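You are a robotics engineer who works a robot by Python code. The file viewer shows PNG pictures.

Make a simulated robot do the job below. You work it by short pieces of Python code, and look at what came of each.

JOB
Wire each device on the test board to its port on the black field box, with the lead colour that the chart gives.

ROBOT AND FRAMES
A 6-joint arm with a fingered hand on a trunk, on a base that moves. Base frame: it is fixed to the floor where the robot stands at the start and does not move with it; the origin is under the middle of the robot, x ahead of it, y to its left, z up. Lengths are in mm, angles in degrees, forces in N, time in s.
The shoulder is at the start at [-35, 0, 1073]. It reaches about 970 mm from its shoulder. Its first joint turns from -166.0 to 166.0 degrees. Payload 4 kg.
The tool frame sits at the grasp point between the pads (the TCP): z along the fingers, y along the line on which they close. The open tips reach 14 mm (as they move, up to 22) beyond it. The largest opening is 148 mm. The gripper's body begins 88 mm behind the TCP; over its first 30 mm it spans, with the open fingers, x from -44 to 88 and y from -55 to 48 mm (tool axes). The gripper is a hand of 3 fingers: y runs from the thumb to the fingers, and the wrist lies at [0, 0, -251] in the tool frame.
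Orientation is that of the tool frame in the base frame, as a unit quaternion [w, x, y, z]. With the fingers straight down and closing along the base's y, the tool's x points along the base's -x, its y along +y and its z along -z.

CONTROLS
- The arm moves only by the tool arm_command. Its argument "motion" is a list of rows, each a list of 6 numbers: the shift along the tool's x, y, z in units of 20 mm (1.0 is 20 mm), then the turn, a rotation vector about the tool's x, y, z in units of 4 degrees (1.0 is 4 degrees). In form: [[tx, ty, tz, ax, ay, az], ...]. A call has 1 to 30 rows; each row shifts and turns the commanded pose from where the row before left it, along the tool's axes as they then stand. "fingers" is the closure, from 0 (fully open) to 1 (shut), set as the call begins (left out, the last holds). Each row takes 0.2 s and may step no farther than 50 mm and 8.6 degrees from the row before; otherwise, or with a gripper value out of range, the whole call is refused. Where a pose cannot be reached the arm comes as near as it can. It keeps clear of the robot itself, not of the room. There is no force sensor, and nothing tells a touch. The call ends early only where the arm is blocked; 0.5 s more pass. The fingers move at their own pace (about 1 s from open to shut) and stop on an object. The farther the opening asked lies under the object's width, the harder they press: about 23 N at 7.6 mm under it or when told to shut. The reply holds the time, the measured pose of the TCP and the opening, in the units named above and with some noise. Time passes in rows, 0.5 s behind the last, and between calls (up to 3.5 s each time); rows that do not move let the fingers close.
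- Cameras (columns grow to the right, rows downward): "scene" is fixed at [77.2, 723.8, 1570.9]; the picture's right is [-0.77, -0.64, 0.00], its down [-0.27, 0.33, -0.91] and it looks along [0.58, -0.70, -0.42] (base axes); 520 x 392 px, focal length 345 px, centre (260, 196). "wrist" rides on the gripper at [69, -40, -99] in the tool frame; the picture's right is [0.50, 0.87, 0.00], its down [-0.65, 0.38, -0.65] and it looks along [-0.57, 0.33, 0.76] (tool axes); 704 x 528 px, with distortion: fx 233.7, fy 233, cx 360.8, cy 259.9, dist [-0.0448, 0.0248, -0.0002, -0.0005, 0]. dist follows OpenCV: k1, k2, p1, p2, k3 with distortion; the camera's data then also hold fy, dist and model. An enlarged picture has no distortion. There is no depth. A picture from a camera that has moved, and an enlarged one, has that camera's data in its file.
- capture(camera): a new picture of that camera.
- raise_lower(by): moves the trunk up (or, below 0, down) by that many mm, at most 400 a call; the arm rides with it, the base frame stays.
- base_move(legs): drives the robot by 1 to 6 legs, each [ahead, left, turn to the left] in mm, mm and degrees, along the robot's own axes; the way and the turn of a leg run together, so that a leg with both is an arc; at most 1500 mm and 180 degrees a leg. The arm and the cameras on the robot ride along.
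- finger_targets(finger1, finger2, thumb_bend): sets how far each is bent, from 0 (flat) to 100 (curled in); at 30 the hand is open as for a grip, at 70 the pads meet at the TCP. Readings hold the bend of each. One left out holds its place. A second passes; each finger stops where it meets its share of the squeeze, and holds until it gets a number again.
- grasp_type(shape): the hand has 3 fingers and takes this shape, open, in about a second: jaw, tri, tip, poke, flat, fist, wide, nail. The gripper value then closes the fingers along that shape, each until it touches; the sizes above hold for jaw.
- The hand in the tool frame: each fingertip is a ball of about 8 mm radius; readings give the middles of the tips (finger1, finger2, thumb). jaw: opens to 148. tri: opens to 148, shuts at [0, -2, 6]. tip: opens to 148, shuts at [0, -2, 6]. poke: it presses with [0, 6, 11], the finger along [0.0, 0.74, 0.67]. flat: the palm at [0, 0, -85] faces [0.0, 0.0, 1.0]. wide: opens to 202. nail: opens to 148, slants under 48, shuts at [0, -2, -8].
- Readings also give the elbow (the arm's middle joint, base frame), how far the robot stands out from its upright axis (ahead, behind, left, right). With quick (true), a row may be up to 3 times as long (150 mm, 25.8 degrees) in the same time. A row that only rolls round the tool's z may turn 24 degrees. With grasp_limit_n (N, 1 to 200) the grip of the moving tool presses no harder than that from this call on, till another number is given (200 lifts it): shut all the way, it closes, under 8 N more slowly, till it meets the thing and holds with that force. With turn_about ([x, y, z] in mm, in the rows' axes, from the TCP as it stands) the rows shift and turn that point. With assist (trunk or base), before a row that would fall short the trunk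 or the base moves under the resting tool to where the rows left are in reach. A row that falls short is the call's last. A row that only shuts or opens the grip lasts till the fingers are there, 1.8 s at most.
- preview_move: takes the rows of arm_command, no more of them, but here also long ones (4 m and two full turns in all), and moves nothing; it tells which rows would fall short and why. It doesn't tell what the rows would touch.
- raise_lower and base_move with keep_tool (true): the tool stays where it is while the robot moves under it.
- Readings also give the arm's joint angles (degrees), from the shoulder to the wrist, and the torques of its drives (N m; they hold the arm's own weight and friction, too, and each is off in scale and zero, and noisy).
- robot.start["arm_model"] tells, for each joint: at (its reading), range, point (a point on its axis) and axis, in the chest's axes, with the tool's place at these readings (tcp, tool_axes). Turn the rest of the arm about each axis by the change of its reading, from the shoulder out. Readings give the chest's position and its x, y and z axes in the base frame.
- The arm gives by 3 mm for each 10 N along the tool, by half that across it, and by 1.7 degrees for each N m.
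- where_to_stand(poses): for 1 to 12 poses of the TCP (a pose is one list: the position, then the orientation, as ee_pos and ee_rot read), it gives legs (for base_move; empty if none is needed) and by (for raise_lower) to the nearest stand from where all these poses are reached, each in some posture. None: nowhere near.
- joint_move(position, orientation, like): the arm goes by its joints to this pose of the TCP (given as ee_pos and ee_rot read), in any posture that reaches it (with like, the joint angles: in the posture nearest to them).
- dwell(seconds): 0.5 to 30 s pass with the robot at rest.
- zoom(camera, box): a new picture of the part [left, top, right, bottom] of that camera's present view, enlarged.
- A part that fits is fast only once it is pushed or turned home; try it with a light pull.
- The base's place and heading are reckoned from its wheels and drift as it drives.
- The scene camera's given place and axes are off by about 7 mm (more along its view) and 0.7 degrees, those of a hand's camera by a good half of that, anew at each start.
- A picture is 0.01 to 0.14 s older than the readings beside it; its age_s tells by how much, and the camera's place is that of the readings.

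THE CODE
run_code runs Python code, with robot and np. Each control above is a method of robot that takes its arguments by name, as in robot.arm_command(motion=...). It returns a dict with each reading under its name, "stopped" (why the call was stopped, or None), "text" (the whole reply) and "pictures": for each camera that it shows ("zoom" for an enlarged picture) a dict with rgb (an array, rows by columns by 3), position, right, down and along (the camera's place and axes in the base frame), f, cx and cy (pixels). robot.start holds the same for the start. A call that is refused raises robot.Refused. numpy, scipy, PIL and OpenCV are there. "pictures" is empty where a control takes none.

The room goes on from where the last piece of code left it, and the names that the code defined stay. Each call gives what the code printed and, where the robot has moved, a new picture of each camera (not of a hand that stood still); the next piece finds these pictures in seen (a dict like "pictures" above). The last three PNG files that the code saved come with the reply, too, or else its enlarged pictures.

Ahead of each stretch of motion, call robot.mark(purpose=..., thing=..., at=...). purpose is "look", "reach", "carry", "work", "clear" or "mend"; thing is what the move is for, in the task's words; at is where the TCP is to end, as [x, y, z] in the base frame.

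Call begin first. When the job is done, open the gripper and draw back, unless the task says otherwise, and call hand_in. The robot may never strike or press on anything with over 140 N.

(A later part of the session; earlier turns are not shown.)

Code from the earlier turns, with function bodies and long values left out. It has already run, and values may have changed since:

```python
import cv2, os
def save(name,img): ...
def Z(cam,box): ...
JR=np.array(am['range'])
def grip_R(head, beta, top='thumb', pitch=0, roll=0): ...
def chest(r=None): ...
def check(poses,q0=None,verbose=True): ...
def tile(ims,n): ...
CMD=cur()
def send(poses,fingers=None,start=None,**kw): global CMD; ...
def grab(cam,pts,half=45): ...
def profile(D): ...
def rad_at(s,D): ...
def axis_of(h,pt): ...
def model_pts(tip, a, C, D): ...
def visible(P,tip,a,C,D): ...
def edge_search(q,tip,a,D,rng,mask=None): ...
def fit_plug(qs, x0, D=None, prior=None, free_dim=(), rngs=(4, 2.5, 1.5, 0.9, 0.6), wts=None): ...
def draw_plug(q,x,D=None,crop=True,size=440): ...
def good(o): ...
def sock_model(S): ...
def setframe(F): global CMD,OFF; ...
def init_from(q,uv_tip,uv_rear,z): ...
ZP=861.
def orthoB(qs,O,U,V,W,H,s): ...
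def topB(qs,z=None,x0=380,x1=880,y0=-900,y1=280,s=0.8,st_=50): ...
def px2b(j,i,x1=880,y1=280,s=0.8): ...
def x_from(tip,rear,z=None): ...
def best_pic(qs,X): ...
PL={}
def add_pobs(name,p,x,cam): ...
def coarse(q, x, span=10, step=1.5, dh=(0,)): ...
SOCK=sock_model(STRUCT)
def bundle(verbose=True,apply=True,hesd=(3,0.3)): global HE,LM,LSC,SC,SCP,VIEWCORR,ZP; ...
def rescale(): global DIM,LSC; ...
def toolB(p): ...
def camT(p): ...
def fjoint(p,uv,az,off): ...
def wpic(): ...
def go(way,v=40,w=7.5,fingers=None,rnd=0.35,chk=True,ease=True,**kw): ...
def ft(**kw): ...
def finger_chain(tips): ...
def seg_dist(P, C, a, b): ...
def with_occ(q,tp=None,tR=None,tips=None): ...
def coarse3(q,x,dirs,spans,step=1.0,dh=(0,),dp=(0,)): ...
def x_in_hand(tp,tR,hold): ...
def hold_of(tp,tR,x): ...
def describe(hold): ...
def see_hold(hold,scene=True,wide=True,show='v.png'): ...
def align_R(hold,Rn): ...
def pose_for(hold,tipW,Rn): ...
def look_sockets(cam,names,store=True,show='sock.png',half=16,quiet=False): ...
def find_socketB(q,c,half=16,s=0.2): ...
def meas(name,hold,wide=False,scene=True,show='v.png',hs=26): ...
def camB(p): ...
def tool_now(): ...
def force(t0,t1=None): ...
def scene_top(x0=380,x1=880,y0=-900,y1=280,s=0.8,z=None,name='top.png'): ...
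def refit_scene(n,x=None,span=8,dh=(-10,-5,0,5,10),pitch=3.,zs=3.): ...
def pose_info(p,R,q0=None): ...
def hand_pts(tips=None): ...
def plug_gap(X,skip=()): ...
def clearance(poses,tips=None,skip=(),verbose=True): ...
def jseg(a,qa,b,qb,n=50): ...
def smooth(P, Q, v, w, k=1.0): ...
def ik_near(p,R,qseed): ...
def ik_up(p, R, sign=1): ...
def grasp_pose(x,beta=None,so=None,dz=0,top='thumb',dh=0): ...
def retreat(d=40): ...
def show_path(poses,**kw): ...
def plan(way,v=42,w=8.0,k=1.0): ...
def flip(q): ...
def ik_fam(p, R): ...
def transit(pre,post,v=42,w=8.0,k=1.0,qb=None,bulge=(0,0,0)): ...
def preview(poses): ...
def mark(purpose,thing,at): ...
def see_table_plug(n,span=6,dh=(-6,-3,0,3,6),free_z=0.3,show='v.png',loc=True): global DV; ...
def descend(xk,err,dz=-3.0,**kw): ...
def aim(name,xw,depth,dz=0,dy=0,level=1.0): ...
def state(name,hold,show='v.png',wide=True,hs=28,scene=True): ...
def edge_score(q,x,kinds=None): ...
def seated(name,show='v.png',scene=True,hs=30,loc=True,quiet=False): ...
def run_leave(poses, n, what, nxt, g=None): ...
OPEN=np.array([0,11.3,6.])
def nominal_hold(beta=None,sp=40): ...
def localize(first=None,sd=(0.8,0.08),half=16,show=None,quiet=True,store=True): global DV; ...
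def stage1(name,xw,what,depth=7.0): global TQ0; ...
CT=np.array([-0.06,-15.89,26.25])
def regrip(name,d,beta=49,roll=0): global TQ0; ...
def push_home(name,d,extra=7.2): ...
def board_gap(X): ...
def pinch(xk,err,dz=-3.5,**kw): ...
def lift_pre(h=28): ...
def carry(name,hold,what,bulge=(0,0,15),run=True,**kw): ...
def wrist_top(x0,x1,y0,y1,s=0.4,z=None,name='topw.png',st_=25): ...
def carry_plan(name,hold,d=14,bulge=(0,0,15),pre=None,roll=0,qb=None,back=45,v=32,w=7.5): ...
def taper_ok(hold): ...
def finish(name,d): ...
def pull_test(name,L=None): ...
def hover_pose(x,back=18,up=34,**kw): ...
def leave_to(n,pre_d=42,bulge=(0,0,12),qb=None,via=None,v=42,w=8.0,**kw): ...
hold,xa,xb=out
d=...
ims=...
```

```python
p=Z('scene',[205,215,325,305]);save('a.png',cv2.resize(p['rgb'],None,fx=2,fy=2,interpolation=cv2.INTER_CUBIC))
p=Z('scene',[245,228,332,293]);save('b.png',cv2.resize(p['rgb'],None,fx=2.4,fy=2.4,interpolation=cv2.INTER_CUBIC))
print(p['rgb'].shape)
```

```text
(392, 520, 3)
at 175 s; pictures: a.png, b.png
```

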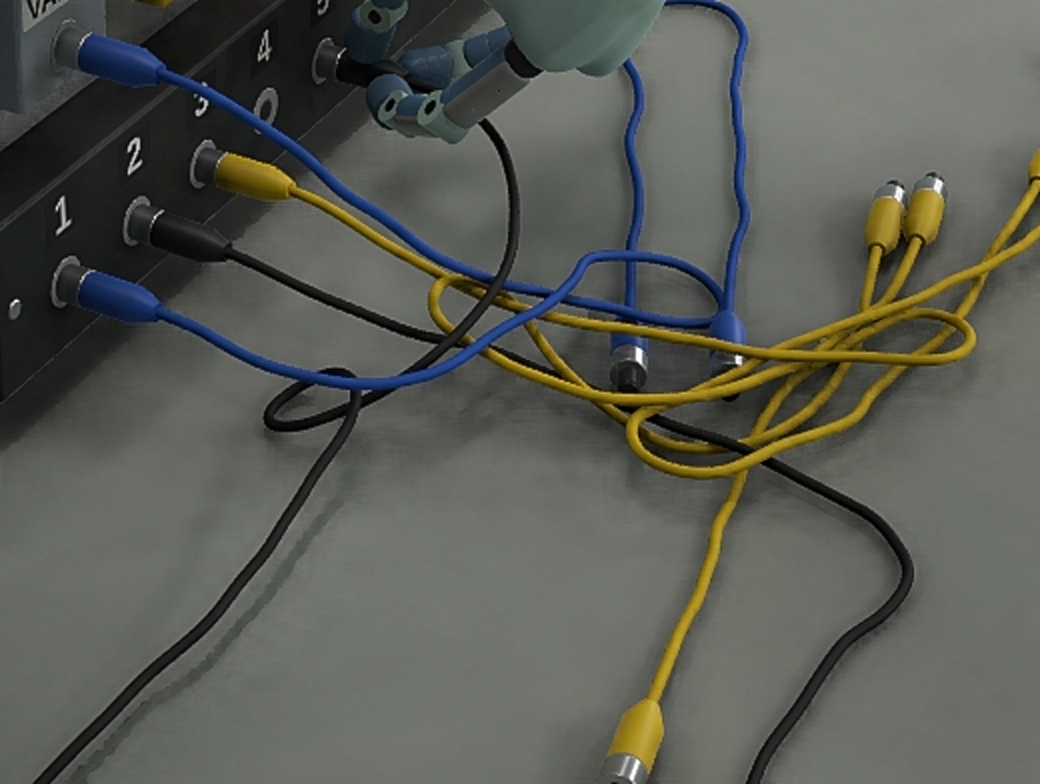

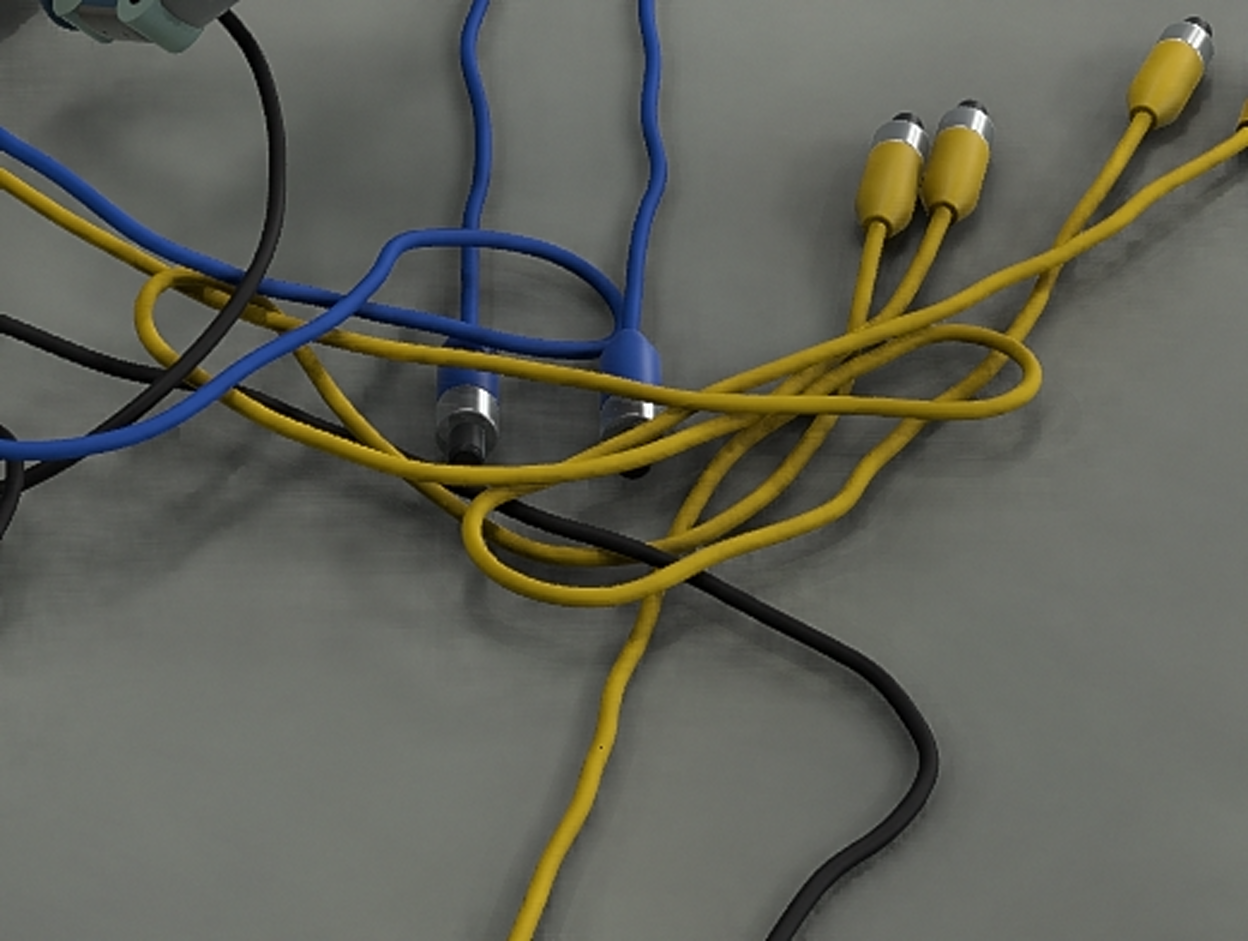

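```python
import time
print(JR)
for n in ('Y3b','Y3a','Y2a'):
    p,R=grasp_pose(PL[n]);print(n,ik_fam(p,R))
for n in '467':
    for b in (44,49,56):
        R=grip_R(0,b);p=SOCK[n]+[-40,0,0]-R@OPEN;print(n,b,ik_fam(p,R),clearance([(p,R)],verbose=False))
```

```text
[[-164.  164.]
 [ -84.  118.]
 [   0.    0.]
 [   2.  147.]
 [-164.  164.]
 [-115.  115.]
 [-172.  172.]]
Y3b (array([ 36.54,  40.28,   0.  ,  92.54, 116.01, -38.36, 118.48]), True)
Y3a (array([ 36.34,  38.88,   0.  ,  95.6 , 105.77, -29.53, 118.2 ]), True)
Y2a (array([ 27.42,  35.01,   0.  , 102.54,  96.89, -29.03, 126.29]), True)
4 44 (array([29.68, 42.36,  0.  , 77.08, 66.87, 25.85, 96.64]), True) {'board': (7.4, 'tip', 0), 'table': (47.9, 'tip', 0), 'plugs': (9.9, 'j3', 0)}
4 49 (array([30.32, 41.91,  0.  , 81.24, 85.82, 25.75, 77.65]), True) {'board': (9.1, 'tip', 0), 'table': (48.0, 'tip', 0), 'plugs': (9.8, 'j3', 0)}
4 56 (array([ 31.12,  42.14,   0.  ,  85.91, 108.33,  29.89,  55.05]), True) {'board': (11.7, 'tip', 0), 'table': (48.2, 'tip', 0), 'plugs': (9.7, 'j3', 0)}
6 44 (array([ 37.56,  52.56,   0.  ,  57.56,  55.72,  36.63, 105.76]), True) {'board': (7.4, 'tip', 0), 'table': (47.9, 'tip', 0), 'plugs': (9.9, 'j3', 0)}
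6 49 (array([38.28, 51.52,  0.  , 62.69, 69.48, 34.55, 92.04]), True) {'board': (9.1, 'tip', 0), 'table': (48.0, 'tip', 0), 'plugs': (9.8, 'j3', 0)}
6 56 (array([39.17, 51.13,  0.  , 68.23, 88.77, 35.28, 72.89]), True) {'board': (11.7, 'tip', 0), 'table': (48.2, 'tip', 0), 'plugs': (9.7, 'j3', 0)}
7 44 (array([ 40.98,  60.72,   0.  ,  41.45,  49.65,  44.07, 112.44]), True) {'board': (7.4, 'tip', 0), 'table': (47.9, 'tip', 0), 'plugs': (55.2, 'j2', 0)}
7 49 (array([ 41.71,  58.7 ,   0.  ,  48.48,  61.64,  40.39, 100.37]), True) {'board': (9.1, 'tip', 0), 'table': (48.0, 'tip', 0), 'plugs': (55.1, 'j2', 0)}
7 56 (array([42.61, 57.54,  0.  , 55.41, 79.26, 39.04, 82.9 ]), True) {'board': (11.7, 'tip', 0), 'table': (48.2, 'tip', 0), 'plugs': (55.0, 'j2', 0)}
at 175 s; pictures: none, as the robot has not moved
```

```python
print(OPEN,CT)
tipsO=[[20.0,10.7,6],[-20.0,10.7,6],[0,-22.7,6]]
for b in (44,36):
    R=grip_R(0,b)
    for ch in finger_chain(tipsO):
        print(b,[(R@(np.array(p)-OPEN)).round(1) for p in ch])
qs,im=scene_top(440,680,-660,-300,s=0.3)
```

```text
[ 0.  11.3  6. ] [ -0.06 -15.89  26.25]
44 [array([  1.1, -21.1,  -1.1]), array([-14.6, -34.2,   4.1]), array([-42.8, -46.4,  22. ]), array([-69.8, -30.3,  63.3])]
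44 [array([ 1.1, 21.1, -1.1]), array([-14.6,  34.2,   4.1]), array([-42.8,  46.4,  22. ]), array([-69.8,  30.3,  63.3])]
44 [array([26.4, -0. , 24. ]), array([20.3, -0. , 44.2]), array([15.1, -0. , 77.8]), array([-32. ,  -0. ,  99.8])]
36 [array([  0.9, -21.1,  -1.3]), array([-13.8, -34.2,   6.1]), array([-39.3, -46.4,  27.7]), array([-60.3, -30.3,  72.4])]
36 [array([ 0.9, 21.1, -1.3]), array([-13.8,  34.2,   6.1]), array([-39.3,  46.4,  27.7]), array([-60.3,  30.3,  72.4])]
36 [array([29.5, -0. , 20.1]), array([26.3, -0. , 40.9]), array([25.8, -0. , 75. ]), array([-17.8,  -0. , 103.3])]
at 175 s; pictures: top.png
```

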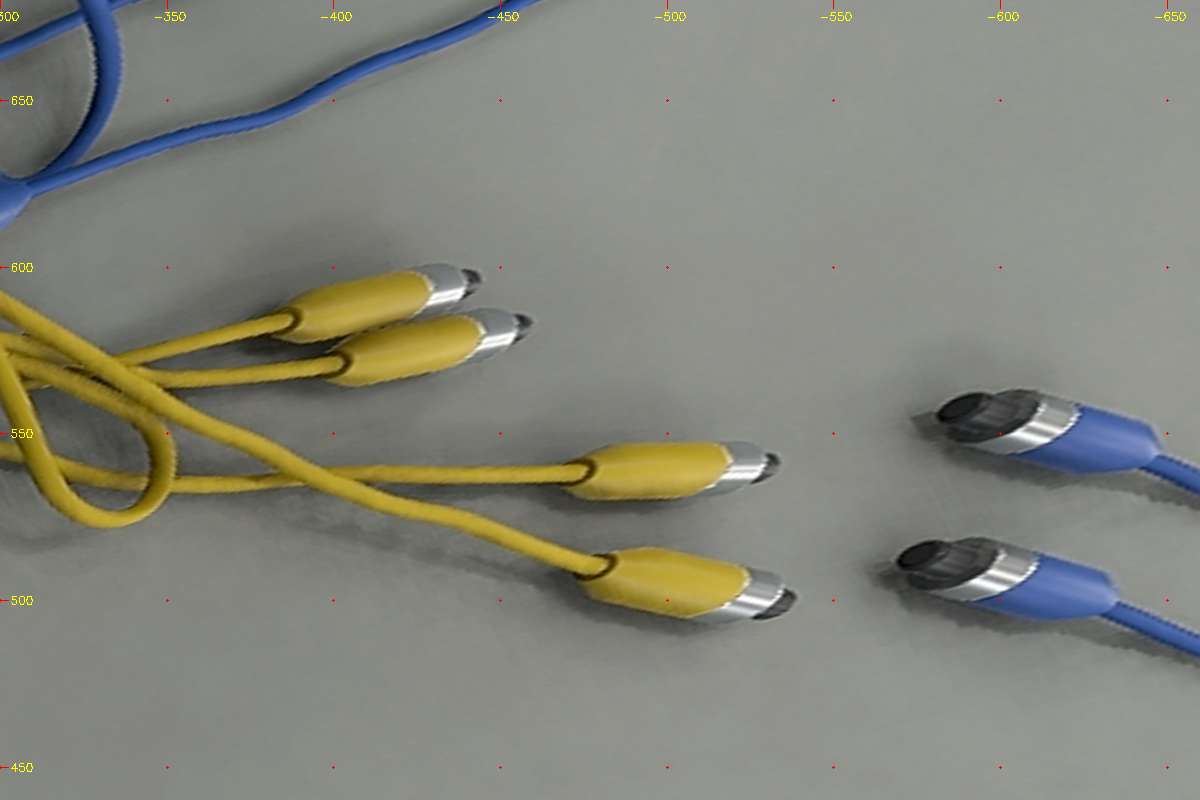

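```python
PL['Y3b']=np.array([503.5,-509,ZP,-104,0.])
poses=leave_to('Y3b',pre_d=45,bulge=(0,0,30),beta=40)
preview(poses)
```

```text
ik ok True n 17 end [ 36.  36.   0.  91. 128. -41. 108.] min [ 34.  26.   0.  74.  79. -41.  81.] max [ 37.  47.   0. 102. 128.  30. 108.] maxstep 7.5
clearance {'board': (13.6, 'tip', 0), 'table': (32.4, 'tip', 16), 'plugs': (57.2, 'j2', 0)}
[[ 799. -347.  905.   35.   47.   74.   79.   30.   82.]
 [ 755. -353.  942.   37.   38.   85.   83.   28.   81.]
 [ 718. -371.  952.   37.   32.   93.   90.   18.   85.]
 [ 680. -389.  958.   36.   28.   99.   97.    7.   88.]
 [ 643. -407.  958.   35.   26.  101.  104.   -4.   93.]
 [ 606. -425.  952.   34.   26.  102.  111.  -15.   97.]
 [ 569. -443.  940.   34.   28.  100.  118.  -26.  101.]
 [ 534. -460.  925.   35.   32.   95.  125.  -36.  104.]
 [ 512. -477.  898.   36.   36.   91.  128.  -41.  108.]]
every row is in reach
fingertips at the last pose, as now bent (base frame): [[593.0, -357.0, 897.0], [615.0, -358.0, 897.0], [604.0, -376.0, 908.0]]
at 175 s; pictures: scene, wrist
```

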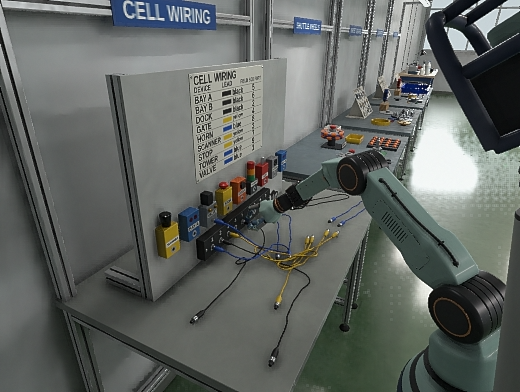

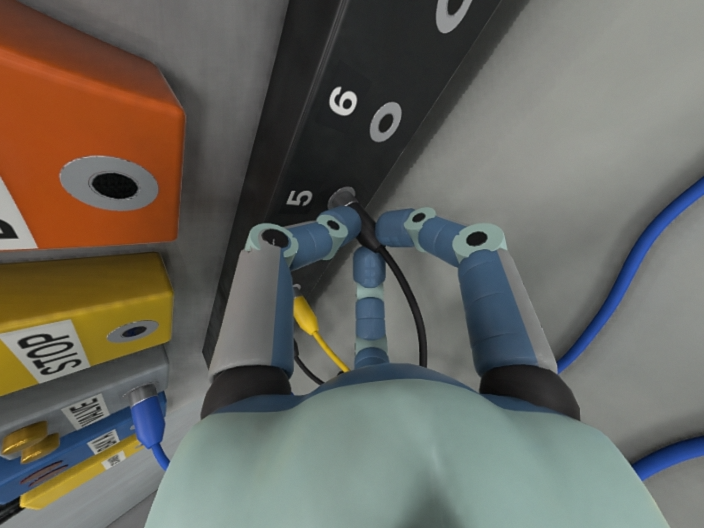

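```python
xk,err=run_leave(poses,'Y3b','black lead','yellow lead, first plug')
xo,_=see_table_plug('Y3a',show='v0.png')
qs,im=wrist_top(440,620,-560,-380,s=0.22)
```

```text
t 179.1 stop None B [ 511.22 -475.18  897.56] err [-0.29  1.36  0.03] [0.13 0.04 0.06] w 31.2 bend [62.0, 62.0, 62.0] q [36.1, 36.2, 0.0, 91.6, 128.0, -40.9, 108.3]
[[19.7, 12.0, 6.3], [-20.7, 12.4, 6.5], [-0.3, -24.3, 6.1]]
Y3b [ 501.24 -511.56  855.92 -102.04   -0.14] [(99, 129)] moved [-2.26 -2.56  0.74  1.96 -0.14] tool err [-0.74  0.66  1.62]
Y3a [ 537.5  -506.39  855.61  -88.26   -0.61] [(87, 127)] moved [-1.6   0.5   0.44  0.05 -0.62] tool err [-0.74  0.66  1.62]
at 179 s; pictures: scene, wrist, v.png, v0.png, topw.png
```

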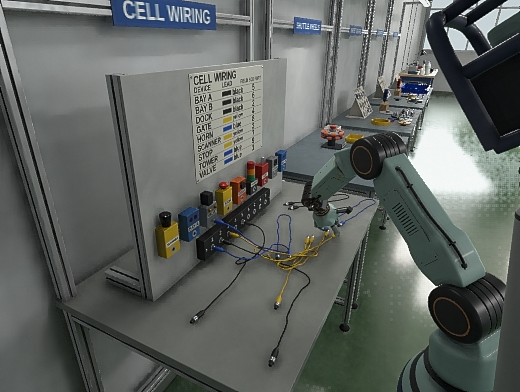

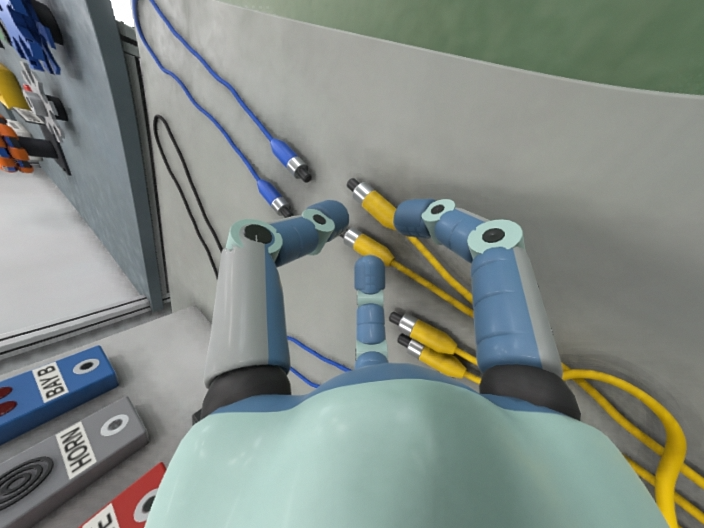

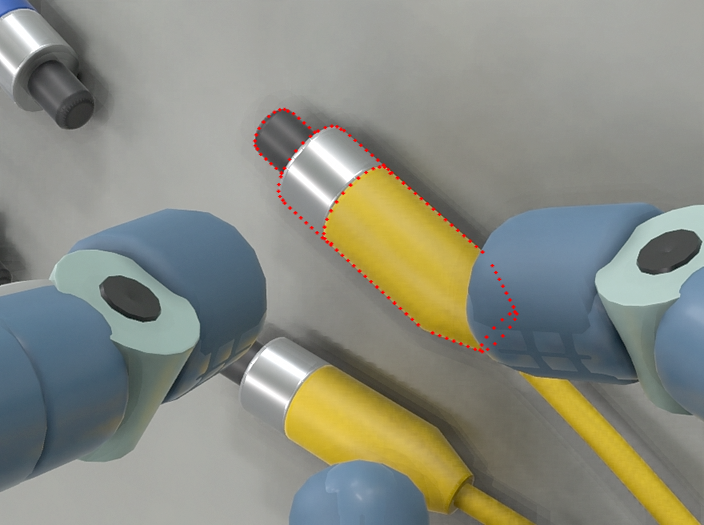

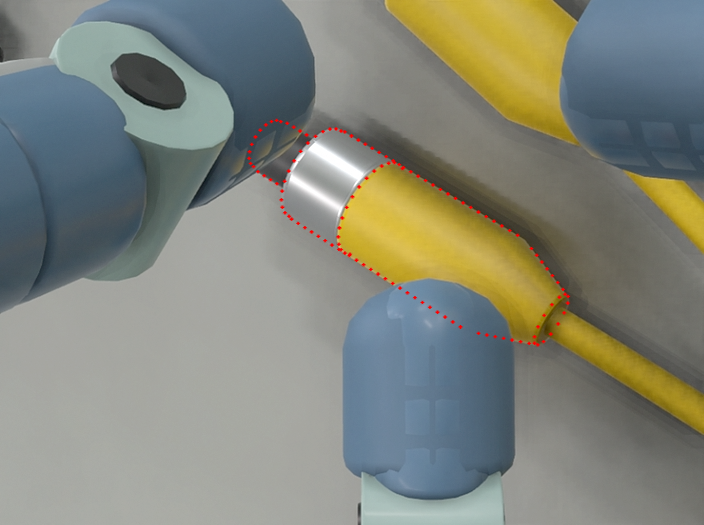

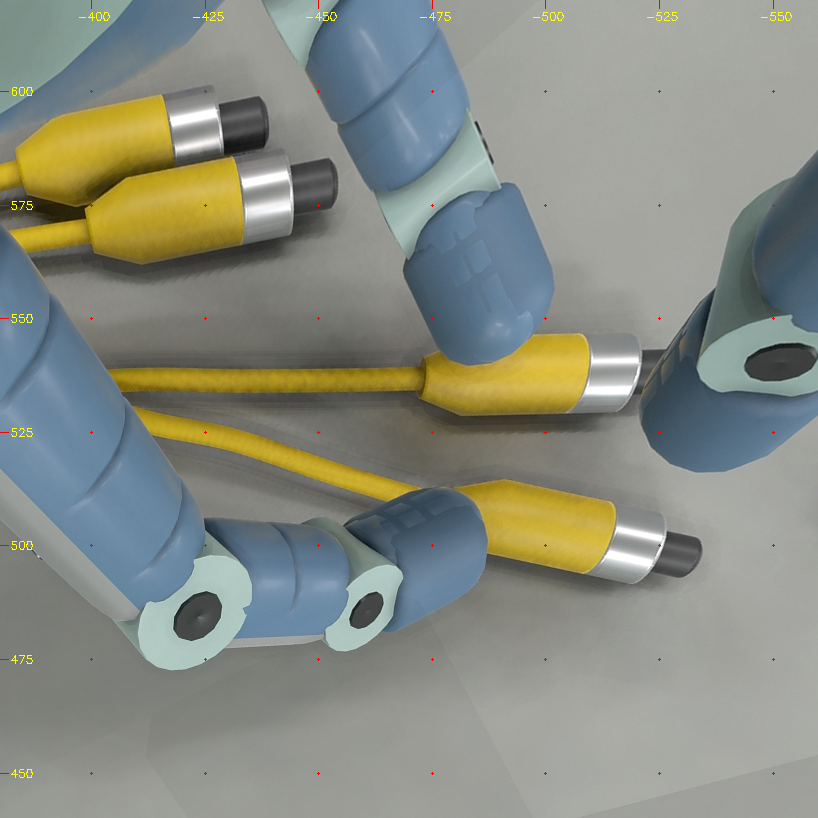

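```python
PL['Y3a']=xo;PL['Y3b']=xk
Rg=grip_R(-102,40);t2=np.array([-20.3,11.6,6.2])
def tipway(pts,R,t,err): return [(np.array([x,y,ZP+z])-R@t-err,R) for x,y,z in pts]
way=tipway([(524,-470,17),(522.5,-471.5,5.5),(516,-476.5,1.8),(497,-477,1.3)],Rg,t2,err)
poses=plan(way,v=9,w=4,k=0.35)
print(np.array([p+R@t2+err-[0,0,ZP] for p,R in [CMD]+poses]).round(1));check(poses)
mark('reach','yellow lead, first plug',way[-1][0])
r=send(poses)
PL['Y3b']=xk+[-20,0,0,4,0]
xk,err=see_table_plug('Y3b',span=10,dh=(-12,-8,-4,0,4,8,12,16))
xo,_=see_table_plug('Y3a',show='v0.png')
```

```text
[[ 531.7 -476.    31.8]
 [ 529.9 -474.7   28.4]
 [ 526.4 -471.9   21.6]
 [ 523.7 -470.4   14.3]
 [ 522.2 -471.7    6.6]
 [ 516.8 -475.6    2.5]
 [ 509.  -476.7    1.6]
 [ 501.  -476.9    1.4]
 [ 497.  -477.     1.3]]
ik ok True n 8 end [ 38.  36.   0.  99. 119. -34. 116.] min [ 36.  36.   0.  92. 119. -41. 108.] max [ 38.  38.   0.  99. 128. -34. 116.] maxstep 1.9
t 181.1 stop None B [ 478.68 -480.18  867.86] err [ 1.81 -1.95  0.8 ] [ 0.01 -0.02  0.16] w 31.4 bend [62.0, 61.0, 62.0] q [38.4, 36.2, 0.0, 99.1, 118.7, -34.1, 116.0]
Y3b [ 474.85 -508.18  855.51 -114.35    0.55] [(92, 129)] moved [ -6.39   3.38  -0.4  -16.31   0.69] tool err [2.08 0.09 1.68]
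Y3a [ 537.51 -508.36  855.57  -83.15    0.25] [(106, 127)] moved [ 0.01 -1.97 -0.04  5.11  0.86] tool err [2.16 0.25 1.65]
at 182 s; pictures: scene, wrist, v.png, v0.png
```

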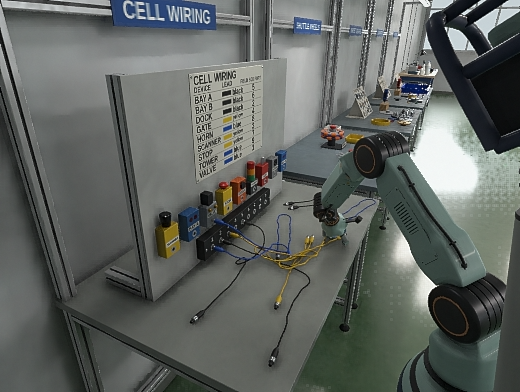

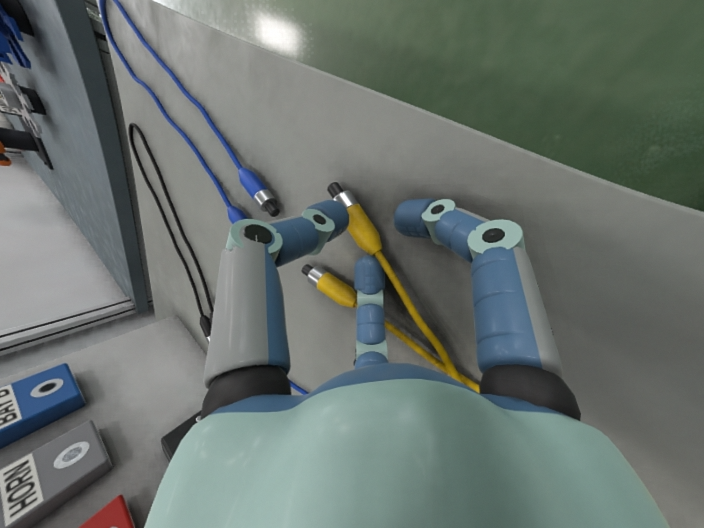

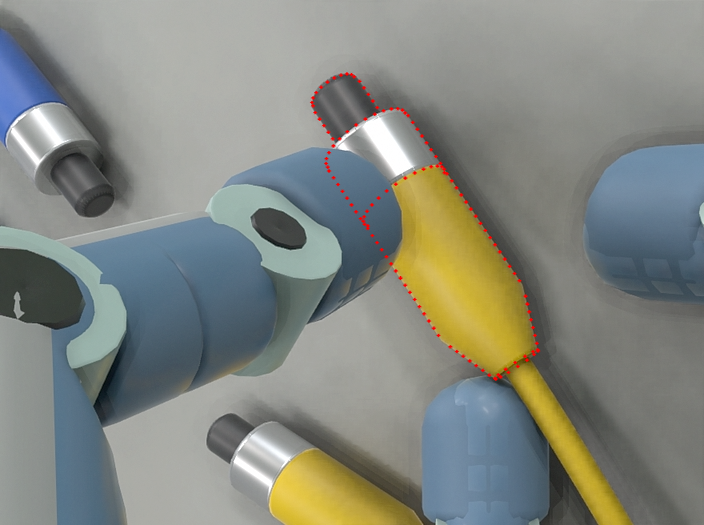

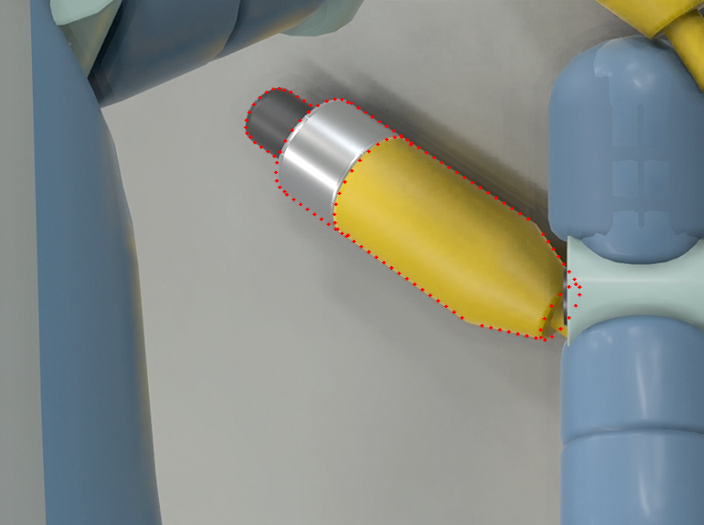

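```python
PL['Y3a']=xo
xg=np.array([xk[0]+0.5,xk[1],ZP,xk[3]+2.5,0.])
e=np.array([0.2,1.0,1.6])
pg,Rg=grasp_pose(xg,dz=-3,beta=43);pg=pg-e
poses=plan([(pg-5*axis_of(xg[3],0)+[0,0,2.5],Rg),(pg,Rg)],v=6,w=4,k=0.4)
check(poses)
r=send(poses);tp,tR=tool_now();print([(tp+tR@np.array(t)).round(1) for t in r['fingertips'][:2]])
PL['Y3b']=xk
xk,err=see_table_plug('Y3b',span=6)
describe(hold_of(tp,tR,xk))
```

```text
ik ok True n 5 end [ 37.  41.   0.  90. 123. -44. 119.] min [ 37.  36.   0.  90. 119. -44. 116.] max [ 38.  41.   0.  99. 123. -34. 119.] maxstep 3.3
t 183.8 stop None B [ 484.27 -490.12  865.66] err [2.48 2.52 2.99] [-0.01 -0.08 -0.2 ] w 30.9 bend [63.0, 63.0, 62.0] q [36.9, 41.2, 0.0, 90.4, 123.7, -44.3, 119.1]
[array([ 466.4, -481.8,  856.2]), array([ 502.9, -495.6,  857. ])]
Y3b [ 475.46 -510.91  856.64 -115.22    0.01] [(108, 129)] moved [ 0.61 -2.73  1.12 -0.87 -0.54] tool err [1.38 0.4  4.33]
hold c [ 0.16 -7.69 21.36] beta 43.0 yaw 3.2 pinch at s=44.0 off axis [ 1.18  0.08 -0.01]
at 184 s; pictures: scene, wrist, v.png
```

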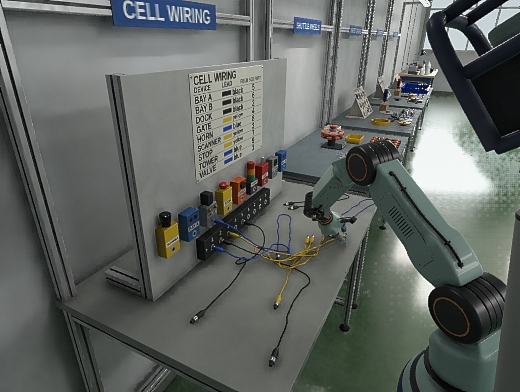

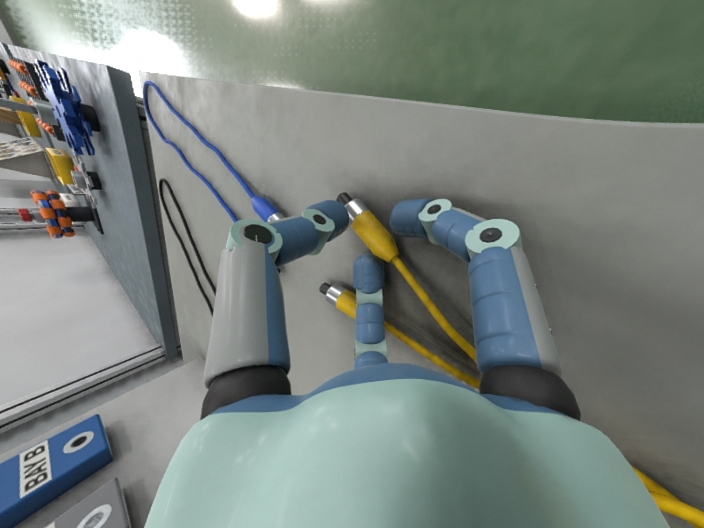

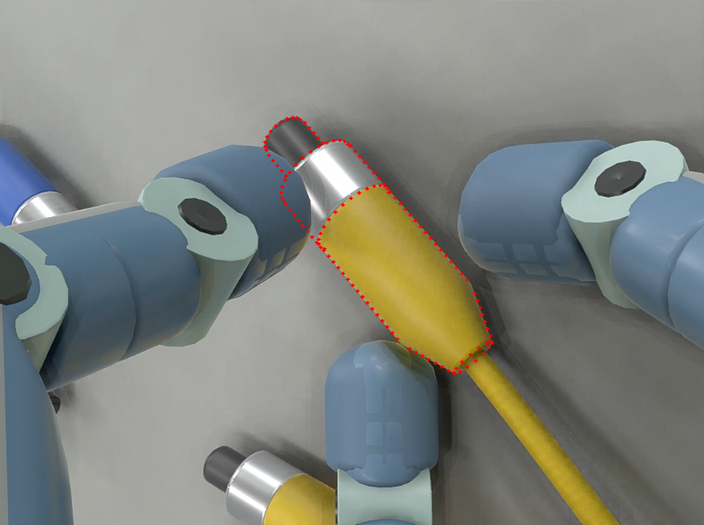

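```python
def pick(what,target,lift=(4,10)):
    ft(finger1=80,finger2=80)
    mark('carry',what,SOCK[target]-[40,0,0])
    send([(CMD[0]+[0,0,z],CMD[1]) for z in lift])
    ft(finger1=88,finger2=88,thumb_bend=63)
    return see_hold(nominal_hold())
hold,xw=pick('yellow lead, first plug','4')
```

```text
t 184.7 bend [67.0, 66.0, 62.0] w 17.5 tips [[13.5, 5.7, 5.1], [-14.1, 6.3, 4.9], [0.8, -22.9, 5.9]] None
t 185.6 stop None B [ 482.43 -491.97  873.06] err [0.64 0.67 0.39] [ 0.04  0.06 -0.13] w 17.5 bend [67.0, 66.0, 62.0] q [37.2, 40.4, 0.0, 90.4, 124.2, -44.6, 118.0]
t 186.6 bend [68.0, 68.0, 63.0] w 12.0 tips [[13.0, 3.4, 3.7], [-12.8, 2.4, 4.3], [0.1, -21.8, 6.2]] None
plug [ 472.61 -511.6   869.1  -115.36    4.16] [(64, 129)]
hold c [  1.17 -12.86  18.89] beta 38.9 yaw 3.4 pinch at s=41.6 off axis [ 0.19 -1.07 -1.34]
at 187 s; pictures: scene, wrist, v.png
```

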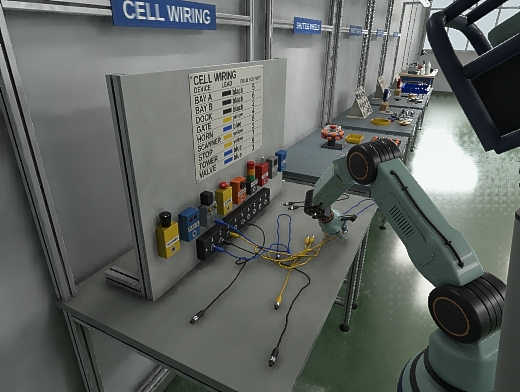

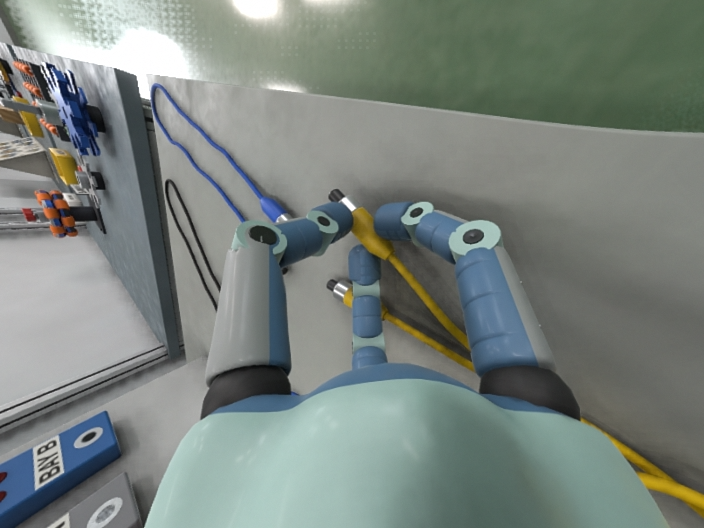

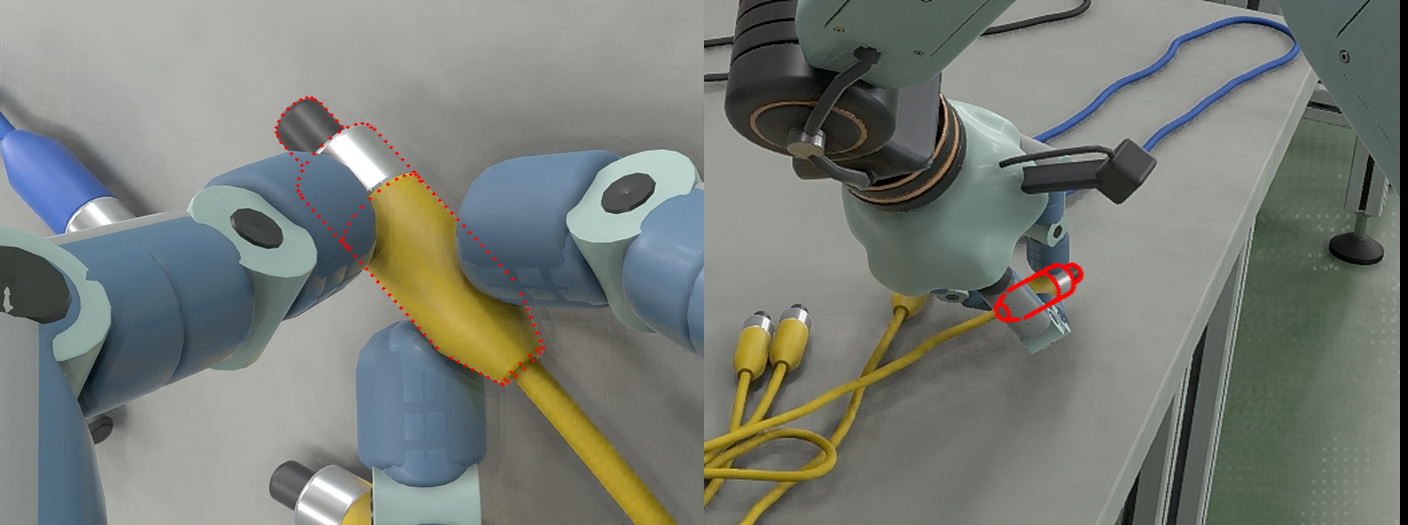

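```python
poses=carry('4',hold,'yellow lead, first plug',bulge=(40,-60,55),v=28,run=False)
for b in (39,41,43):
    R=grip_R(0,b);p=SOCK['4']+[6-41.6,0,0]-R@np.array([0,3,4]);print(b,clearance([(p,R)],verbose=False))
```

```text
ik ok True n 20 end [ 31.  42.   0.  76.  55.  30. 104.] min [ 31.  30.   0.  76.  55. -45.  96.] max [ 37.  42.   0.  95. 125.  30. 118.] maxstep 6.1
clearance {'board': (23.6, 'tip', 19), 'table': (14.1, 'tip', 0), 'plugs': (14.7, 'j3', 19)}
[[ 482. -493.  878.   37.   40.   90.  125.  -45.  117.]
 [ 498. -492.  908.   37.   36.   91.  123.  -43.  114.]
 [ 545. -489.  931.   36.   33.   94.  116.  -33.  111.]
 [ 590. -482.  949.   36.   31.   95.  107.  -24.  108.]
 [ 631. -466.  960.   36.   30.   95.   99.  -14.  106.]
 [ 665. -441.  963.   36.   30.   95.   90.   -4.  103.]
 [ 692. -406.  957.   36.   31.   94.   83.    6.  100.]
 [ 713. -365.  943.   36.   32.   92.   75.   16.   98.]
 [ 731. -320.  926.   34.   35.   89.   67.   25.   96.]
 [ 771. -295.  909.   31.   40.   79.   58.   30.  101.]]
39 {'board': (3.0, 'tip', 0), 'table': (41.9, 'tip', 0), 'plugs': (6.3, 'j3', 0)}
41 {'board': (3.5, 'tip', 0), 'table': (41.9, 'tip', 0), 'plugs': (6.2, 'j3', 0)}
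43 {'board': (4.0, 'tip', 0), 'table': (41.9, 'tip', 0), 'plugs': (6.2, 'j3', 0)}
at 187 s; pictures: none, as the robot has not moved
```

```python
out=carry('4',hold,'yellow lead, first plug',bulge=(35,-55,65),v=28,run=True)
hold,xa,xb=out
```

```text
ik ok True n 20 end [ 31.  42.   0.  76.  55.  30. 104.] min [ 31.  28.   0.  76.  55. -45.  96.] max [ 37.  42.   0.  97. 125.  30. 118.] maxstep 6.1
clearance {'board': (23.6, 'tip', 19), 'table': (14.1, 'tip', 0), 'plugs': (14.7, 'j3', 19)}
[[ 482. -493.  878.   37.   40.   90.  125.  -45.  117.]
 [ 497. -492.  909.   37.   36.   92.  124.  -43.  114.]
 [ 542. -487.  935.   36.   32.   95.  116.  -33.  111.]
 [ 586. -478.  957.   36.   30.   96.  108.  -24.  108.]
 [ 626. -461.  970.   36.   29.   97.   99.  -14.  106.]
 [ 660. -436.  973.   36.   28.   97.   90.   -4.  103.]
 [ 688. -402.  965.   36.   29.   95.   83.    6.  100.]
 [ 711. -362.  949.   36.   31.   93.   75.   16.   98.]
 [ 730. -319.  928.   34.   34.   89.   67.   25.   96.]
 [ 771. -295.  909.   31.   40.   79.   58.   30.  101.]]
t 191.2 stop None B [ 785.87 -294.87  907.06] err [1.27 0.24 0.91] [0.07 0.14 0.17] w 11.9 bend [68.0, 68.0, 63.0] q [30.7, 42.2, 0.0, 75.8, 54.7, 30.8, 104.8]
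[[13.0, 3.4, 3.7], [-13.1, 3.9, 3.9], [0.1, -21.8, 6.2]]
localize ['4', 'STOP'] [-0.29  0.66  0.01  0.05  0.05 -0.01] rms 0.24
wrist: tip [-13.6    1.72  -0.01] ang [2.57 2.1 ] [(61, 129)]
both: tip [-13.69   1.9   -0.4 ] ang [ 4.04 -0.6 ] [(63, 129), (64, 131)]
hold c [ -0.68 -12.29  19.35] beta 36.7 yaw 0.8 pinch at s=42.1 off axis [ 0.95 -1.75 -2.37]
[1.2  0.64 1.48]
at 193 s; pictures: scene, wrist, v.png
```

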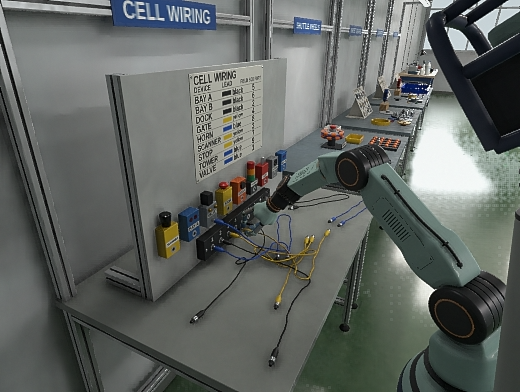

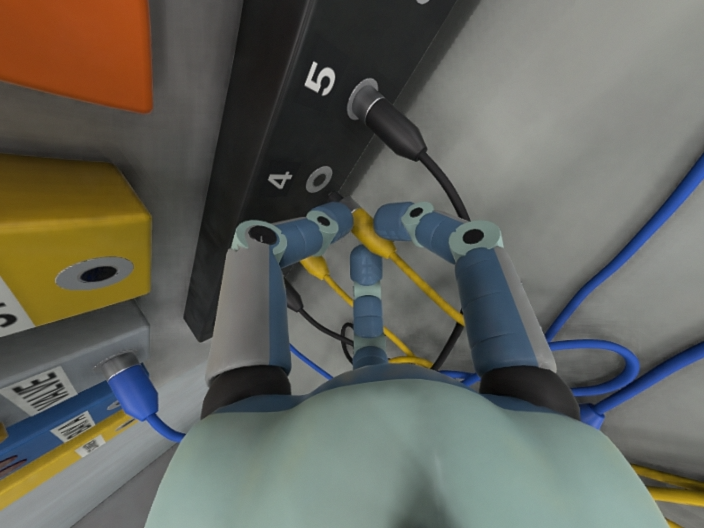

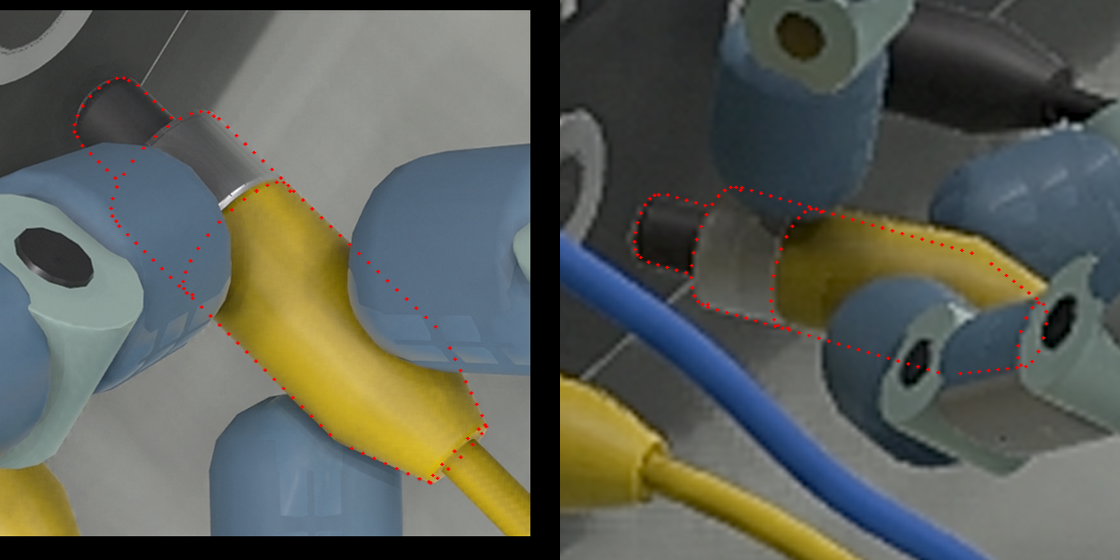

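```python
clearance([aim('4',xb,6)])
d,xw,hold=stage1('4',xb,'yellow lead into port 4',depth=8)
```

```text
clearance {'board': (4.2, 'tip', 0), 'table': (41.5, 'tip', 0), 'plugs': (6.3, 'j3', 0)}
t 194.6 stop None B [ 805.04 -293.88  907.16] err [-1.04  0.1   1.06] [0.06 0.05 0.15] w 12.7 bend [68.0, 67.0, 63.0] q [28.9, 43.7, 0.0, 72.8, 51.0, 27.7, 112.8]
localize ['STOP'] [ 0.19 -0.18 -0.53 -0.01  0.01 -0.01] rms 0.04
SEATED depth 4.5 (scan 4.5) off [0.02 0.06] ang [0.07 0.77] [(55, 129), (51, 131)] force [5.21 0.37 0.68] tool err [-0.86  1.21  1.99]
hold c [  0.37 -11.07  18.5 ] beta 38.6 yaw -0.5 pinch at s=41.2 off axis [-0.37 -0.62 -0.78]
tips [[13.9, 4.3, 3.8], [-13.5, 5.5, 5.2], [0.1, -21.8, 6.2]] [68.0, 67.0, 63.0]
at 196 s; pictures: scene, wrist, v.png
```

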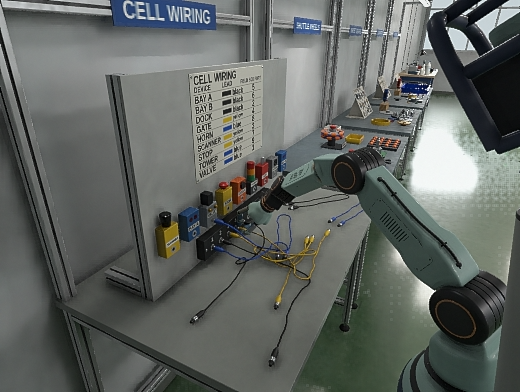

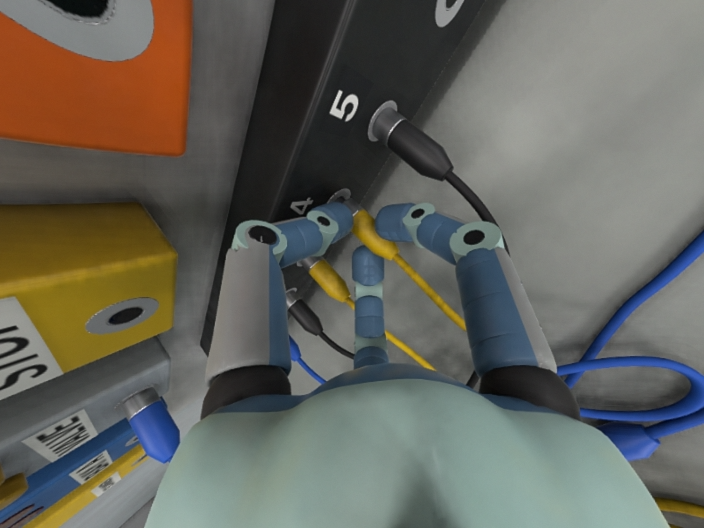

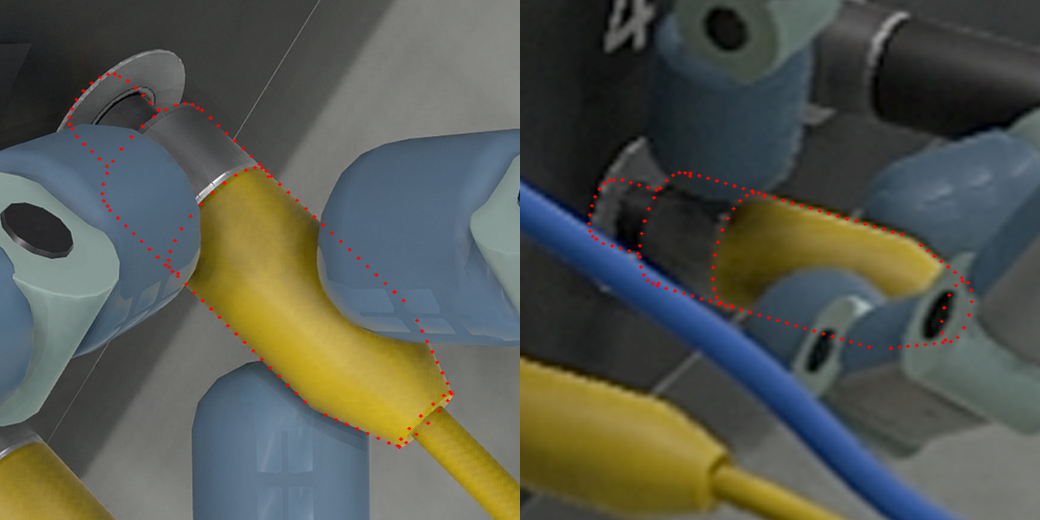

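```python
d,xw,hold=regrip('4',d)
if d>3.5:
    d,xw,hold=finish('4',d)
```

```text
t 198.0 stop None B [ 795.87 -295.03  906.66] err [1.11 0.03 1.93] [ 0.13 -0.21 -0.07] w 29.4 bend [63.0, 63.0, 62.0] q [30.8, 41.8, 0.0, 83.1, 89.7, 26.1, 73.3]
localize ['STOP'] [-0.12  0.13  0.4   0.01 -0.01  0.  ] rms 0.03
SEATED depth 4.4 (scan 4.5) off [-0.04  0.2 ] ang [0.08 3.62] [(67, 127), (91, 131)] force [0. 0. 0.] tool err [1.03 0.65 2.39]
hold c [ -1.09 -13.92  27.14] beta 45.6 yaw -0.2 pinch at s=53.0 off axis [0.93 1.04 1.02]
tips [[18.5, 9.9, 4.5], [-18.6, 10.5, 4.7], [0.0, -22.6, 6.2]] [63.0, 63.0, 62.0]
t 202.1 bend [70.0, 69.0, 66.0] w 7.1 tips [[9.8, 4.2, 1.4], [-10.6, 3.9, 2.2], [0.1, -15.5, 6.2]] None
localize ['STOP'] [-0.27  0.24  0.25  0.01 -0.    0.01] rms 0.03
SEATED depth 4.5 (scan 5.0) off [0.04 0.03] ang [0.96 0.72] [(42, 127), (55, 131)] force [-0.06 -0.09 -1.38] tool err [0.74 0.87 1.65]
hold c [ -0.61 -15.28  26.44] beta 48.7 yaw -1.0 pinch at s=51.3 off axis [-0.36 -1.31 -1.16]
tips [[9.8, 4.2, 1.4], [-10.6, 3.9, 2.2], [0.1, -15.5, 6.2]] [70.0, 69.0, 66.0]
taper 51.3 1.7 -0.4
t 204.0 stop None B [ 804.1  -294.9   904.96] err [-3.44  0.16  0.23] [ 0.24  0.07 -0.04] w 12.5 bend [70.0, 69.0, 65.0] q [30.3, 43.0, 0.0, 80.9, 87.0, 25.7, 76.5]
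localize ['STOP'] [-0.03  0.01 -0.31 -0.01  0.    0.  ] rms 0.01
SEATED depth 10.2 (scan 10.5) off [0.17 0.4 ] ang [1.15 2.54] [(29, 127), (37, 131)] force [11.86 -0.77 -0.15] tool err [-4.26  0.47  0.97]
hold c [ -1.1  -14.43  24.52] beta 46.5 yaw -1.3 pinch at s=50.2 off axis [-0.02 -1.15 -1.1 ]
tips [[10.5, 4.5, 1.2], [-11.4, 5.9, 1.9], [0.0, -20.3, 6.5]] [70.0, 69.0, 65.0]
t 205.8 stop None B [ 800.52 -294.42  904.56] err [ 2.07  0.64 -0.17] [ 0.27 -0.29 -0.18] w 8.1 bend [71.0, 70.0, 66.0] q [30.5, 42.5, 0.0, 82.0, 89.0, 25.9, 74.3]
localize ['STOP'] [ 0.   -0.02 -0.31 -0.01  0.   -0.  ] rms 0.02
SEATED depth 10.1 (scan 10.5) off [0.06 0.16] ang [0.41 0.98] [(28, 127), (37, 131)] force [-3.47  0.07  0.08] tool err [2.66 1.24 0.69]
hold c [ -0.5  -16.05  25.79] beta 48.4 yaw -0.6 pinch at s=51.0 off axis [-0.31 -1.05 -0.94]
tips [[9.8, 2.9, 1.0], [-10.8, 4.0, 2.4], [0.4, -17.1, 6.2]] [71.0, 70.0, 66.0]
DONE 4
at 206 s; pictures: scene, wrist, v1.png, v0.png, v.png
```

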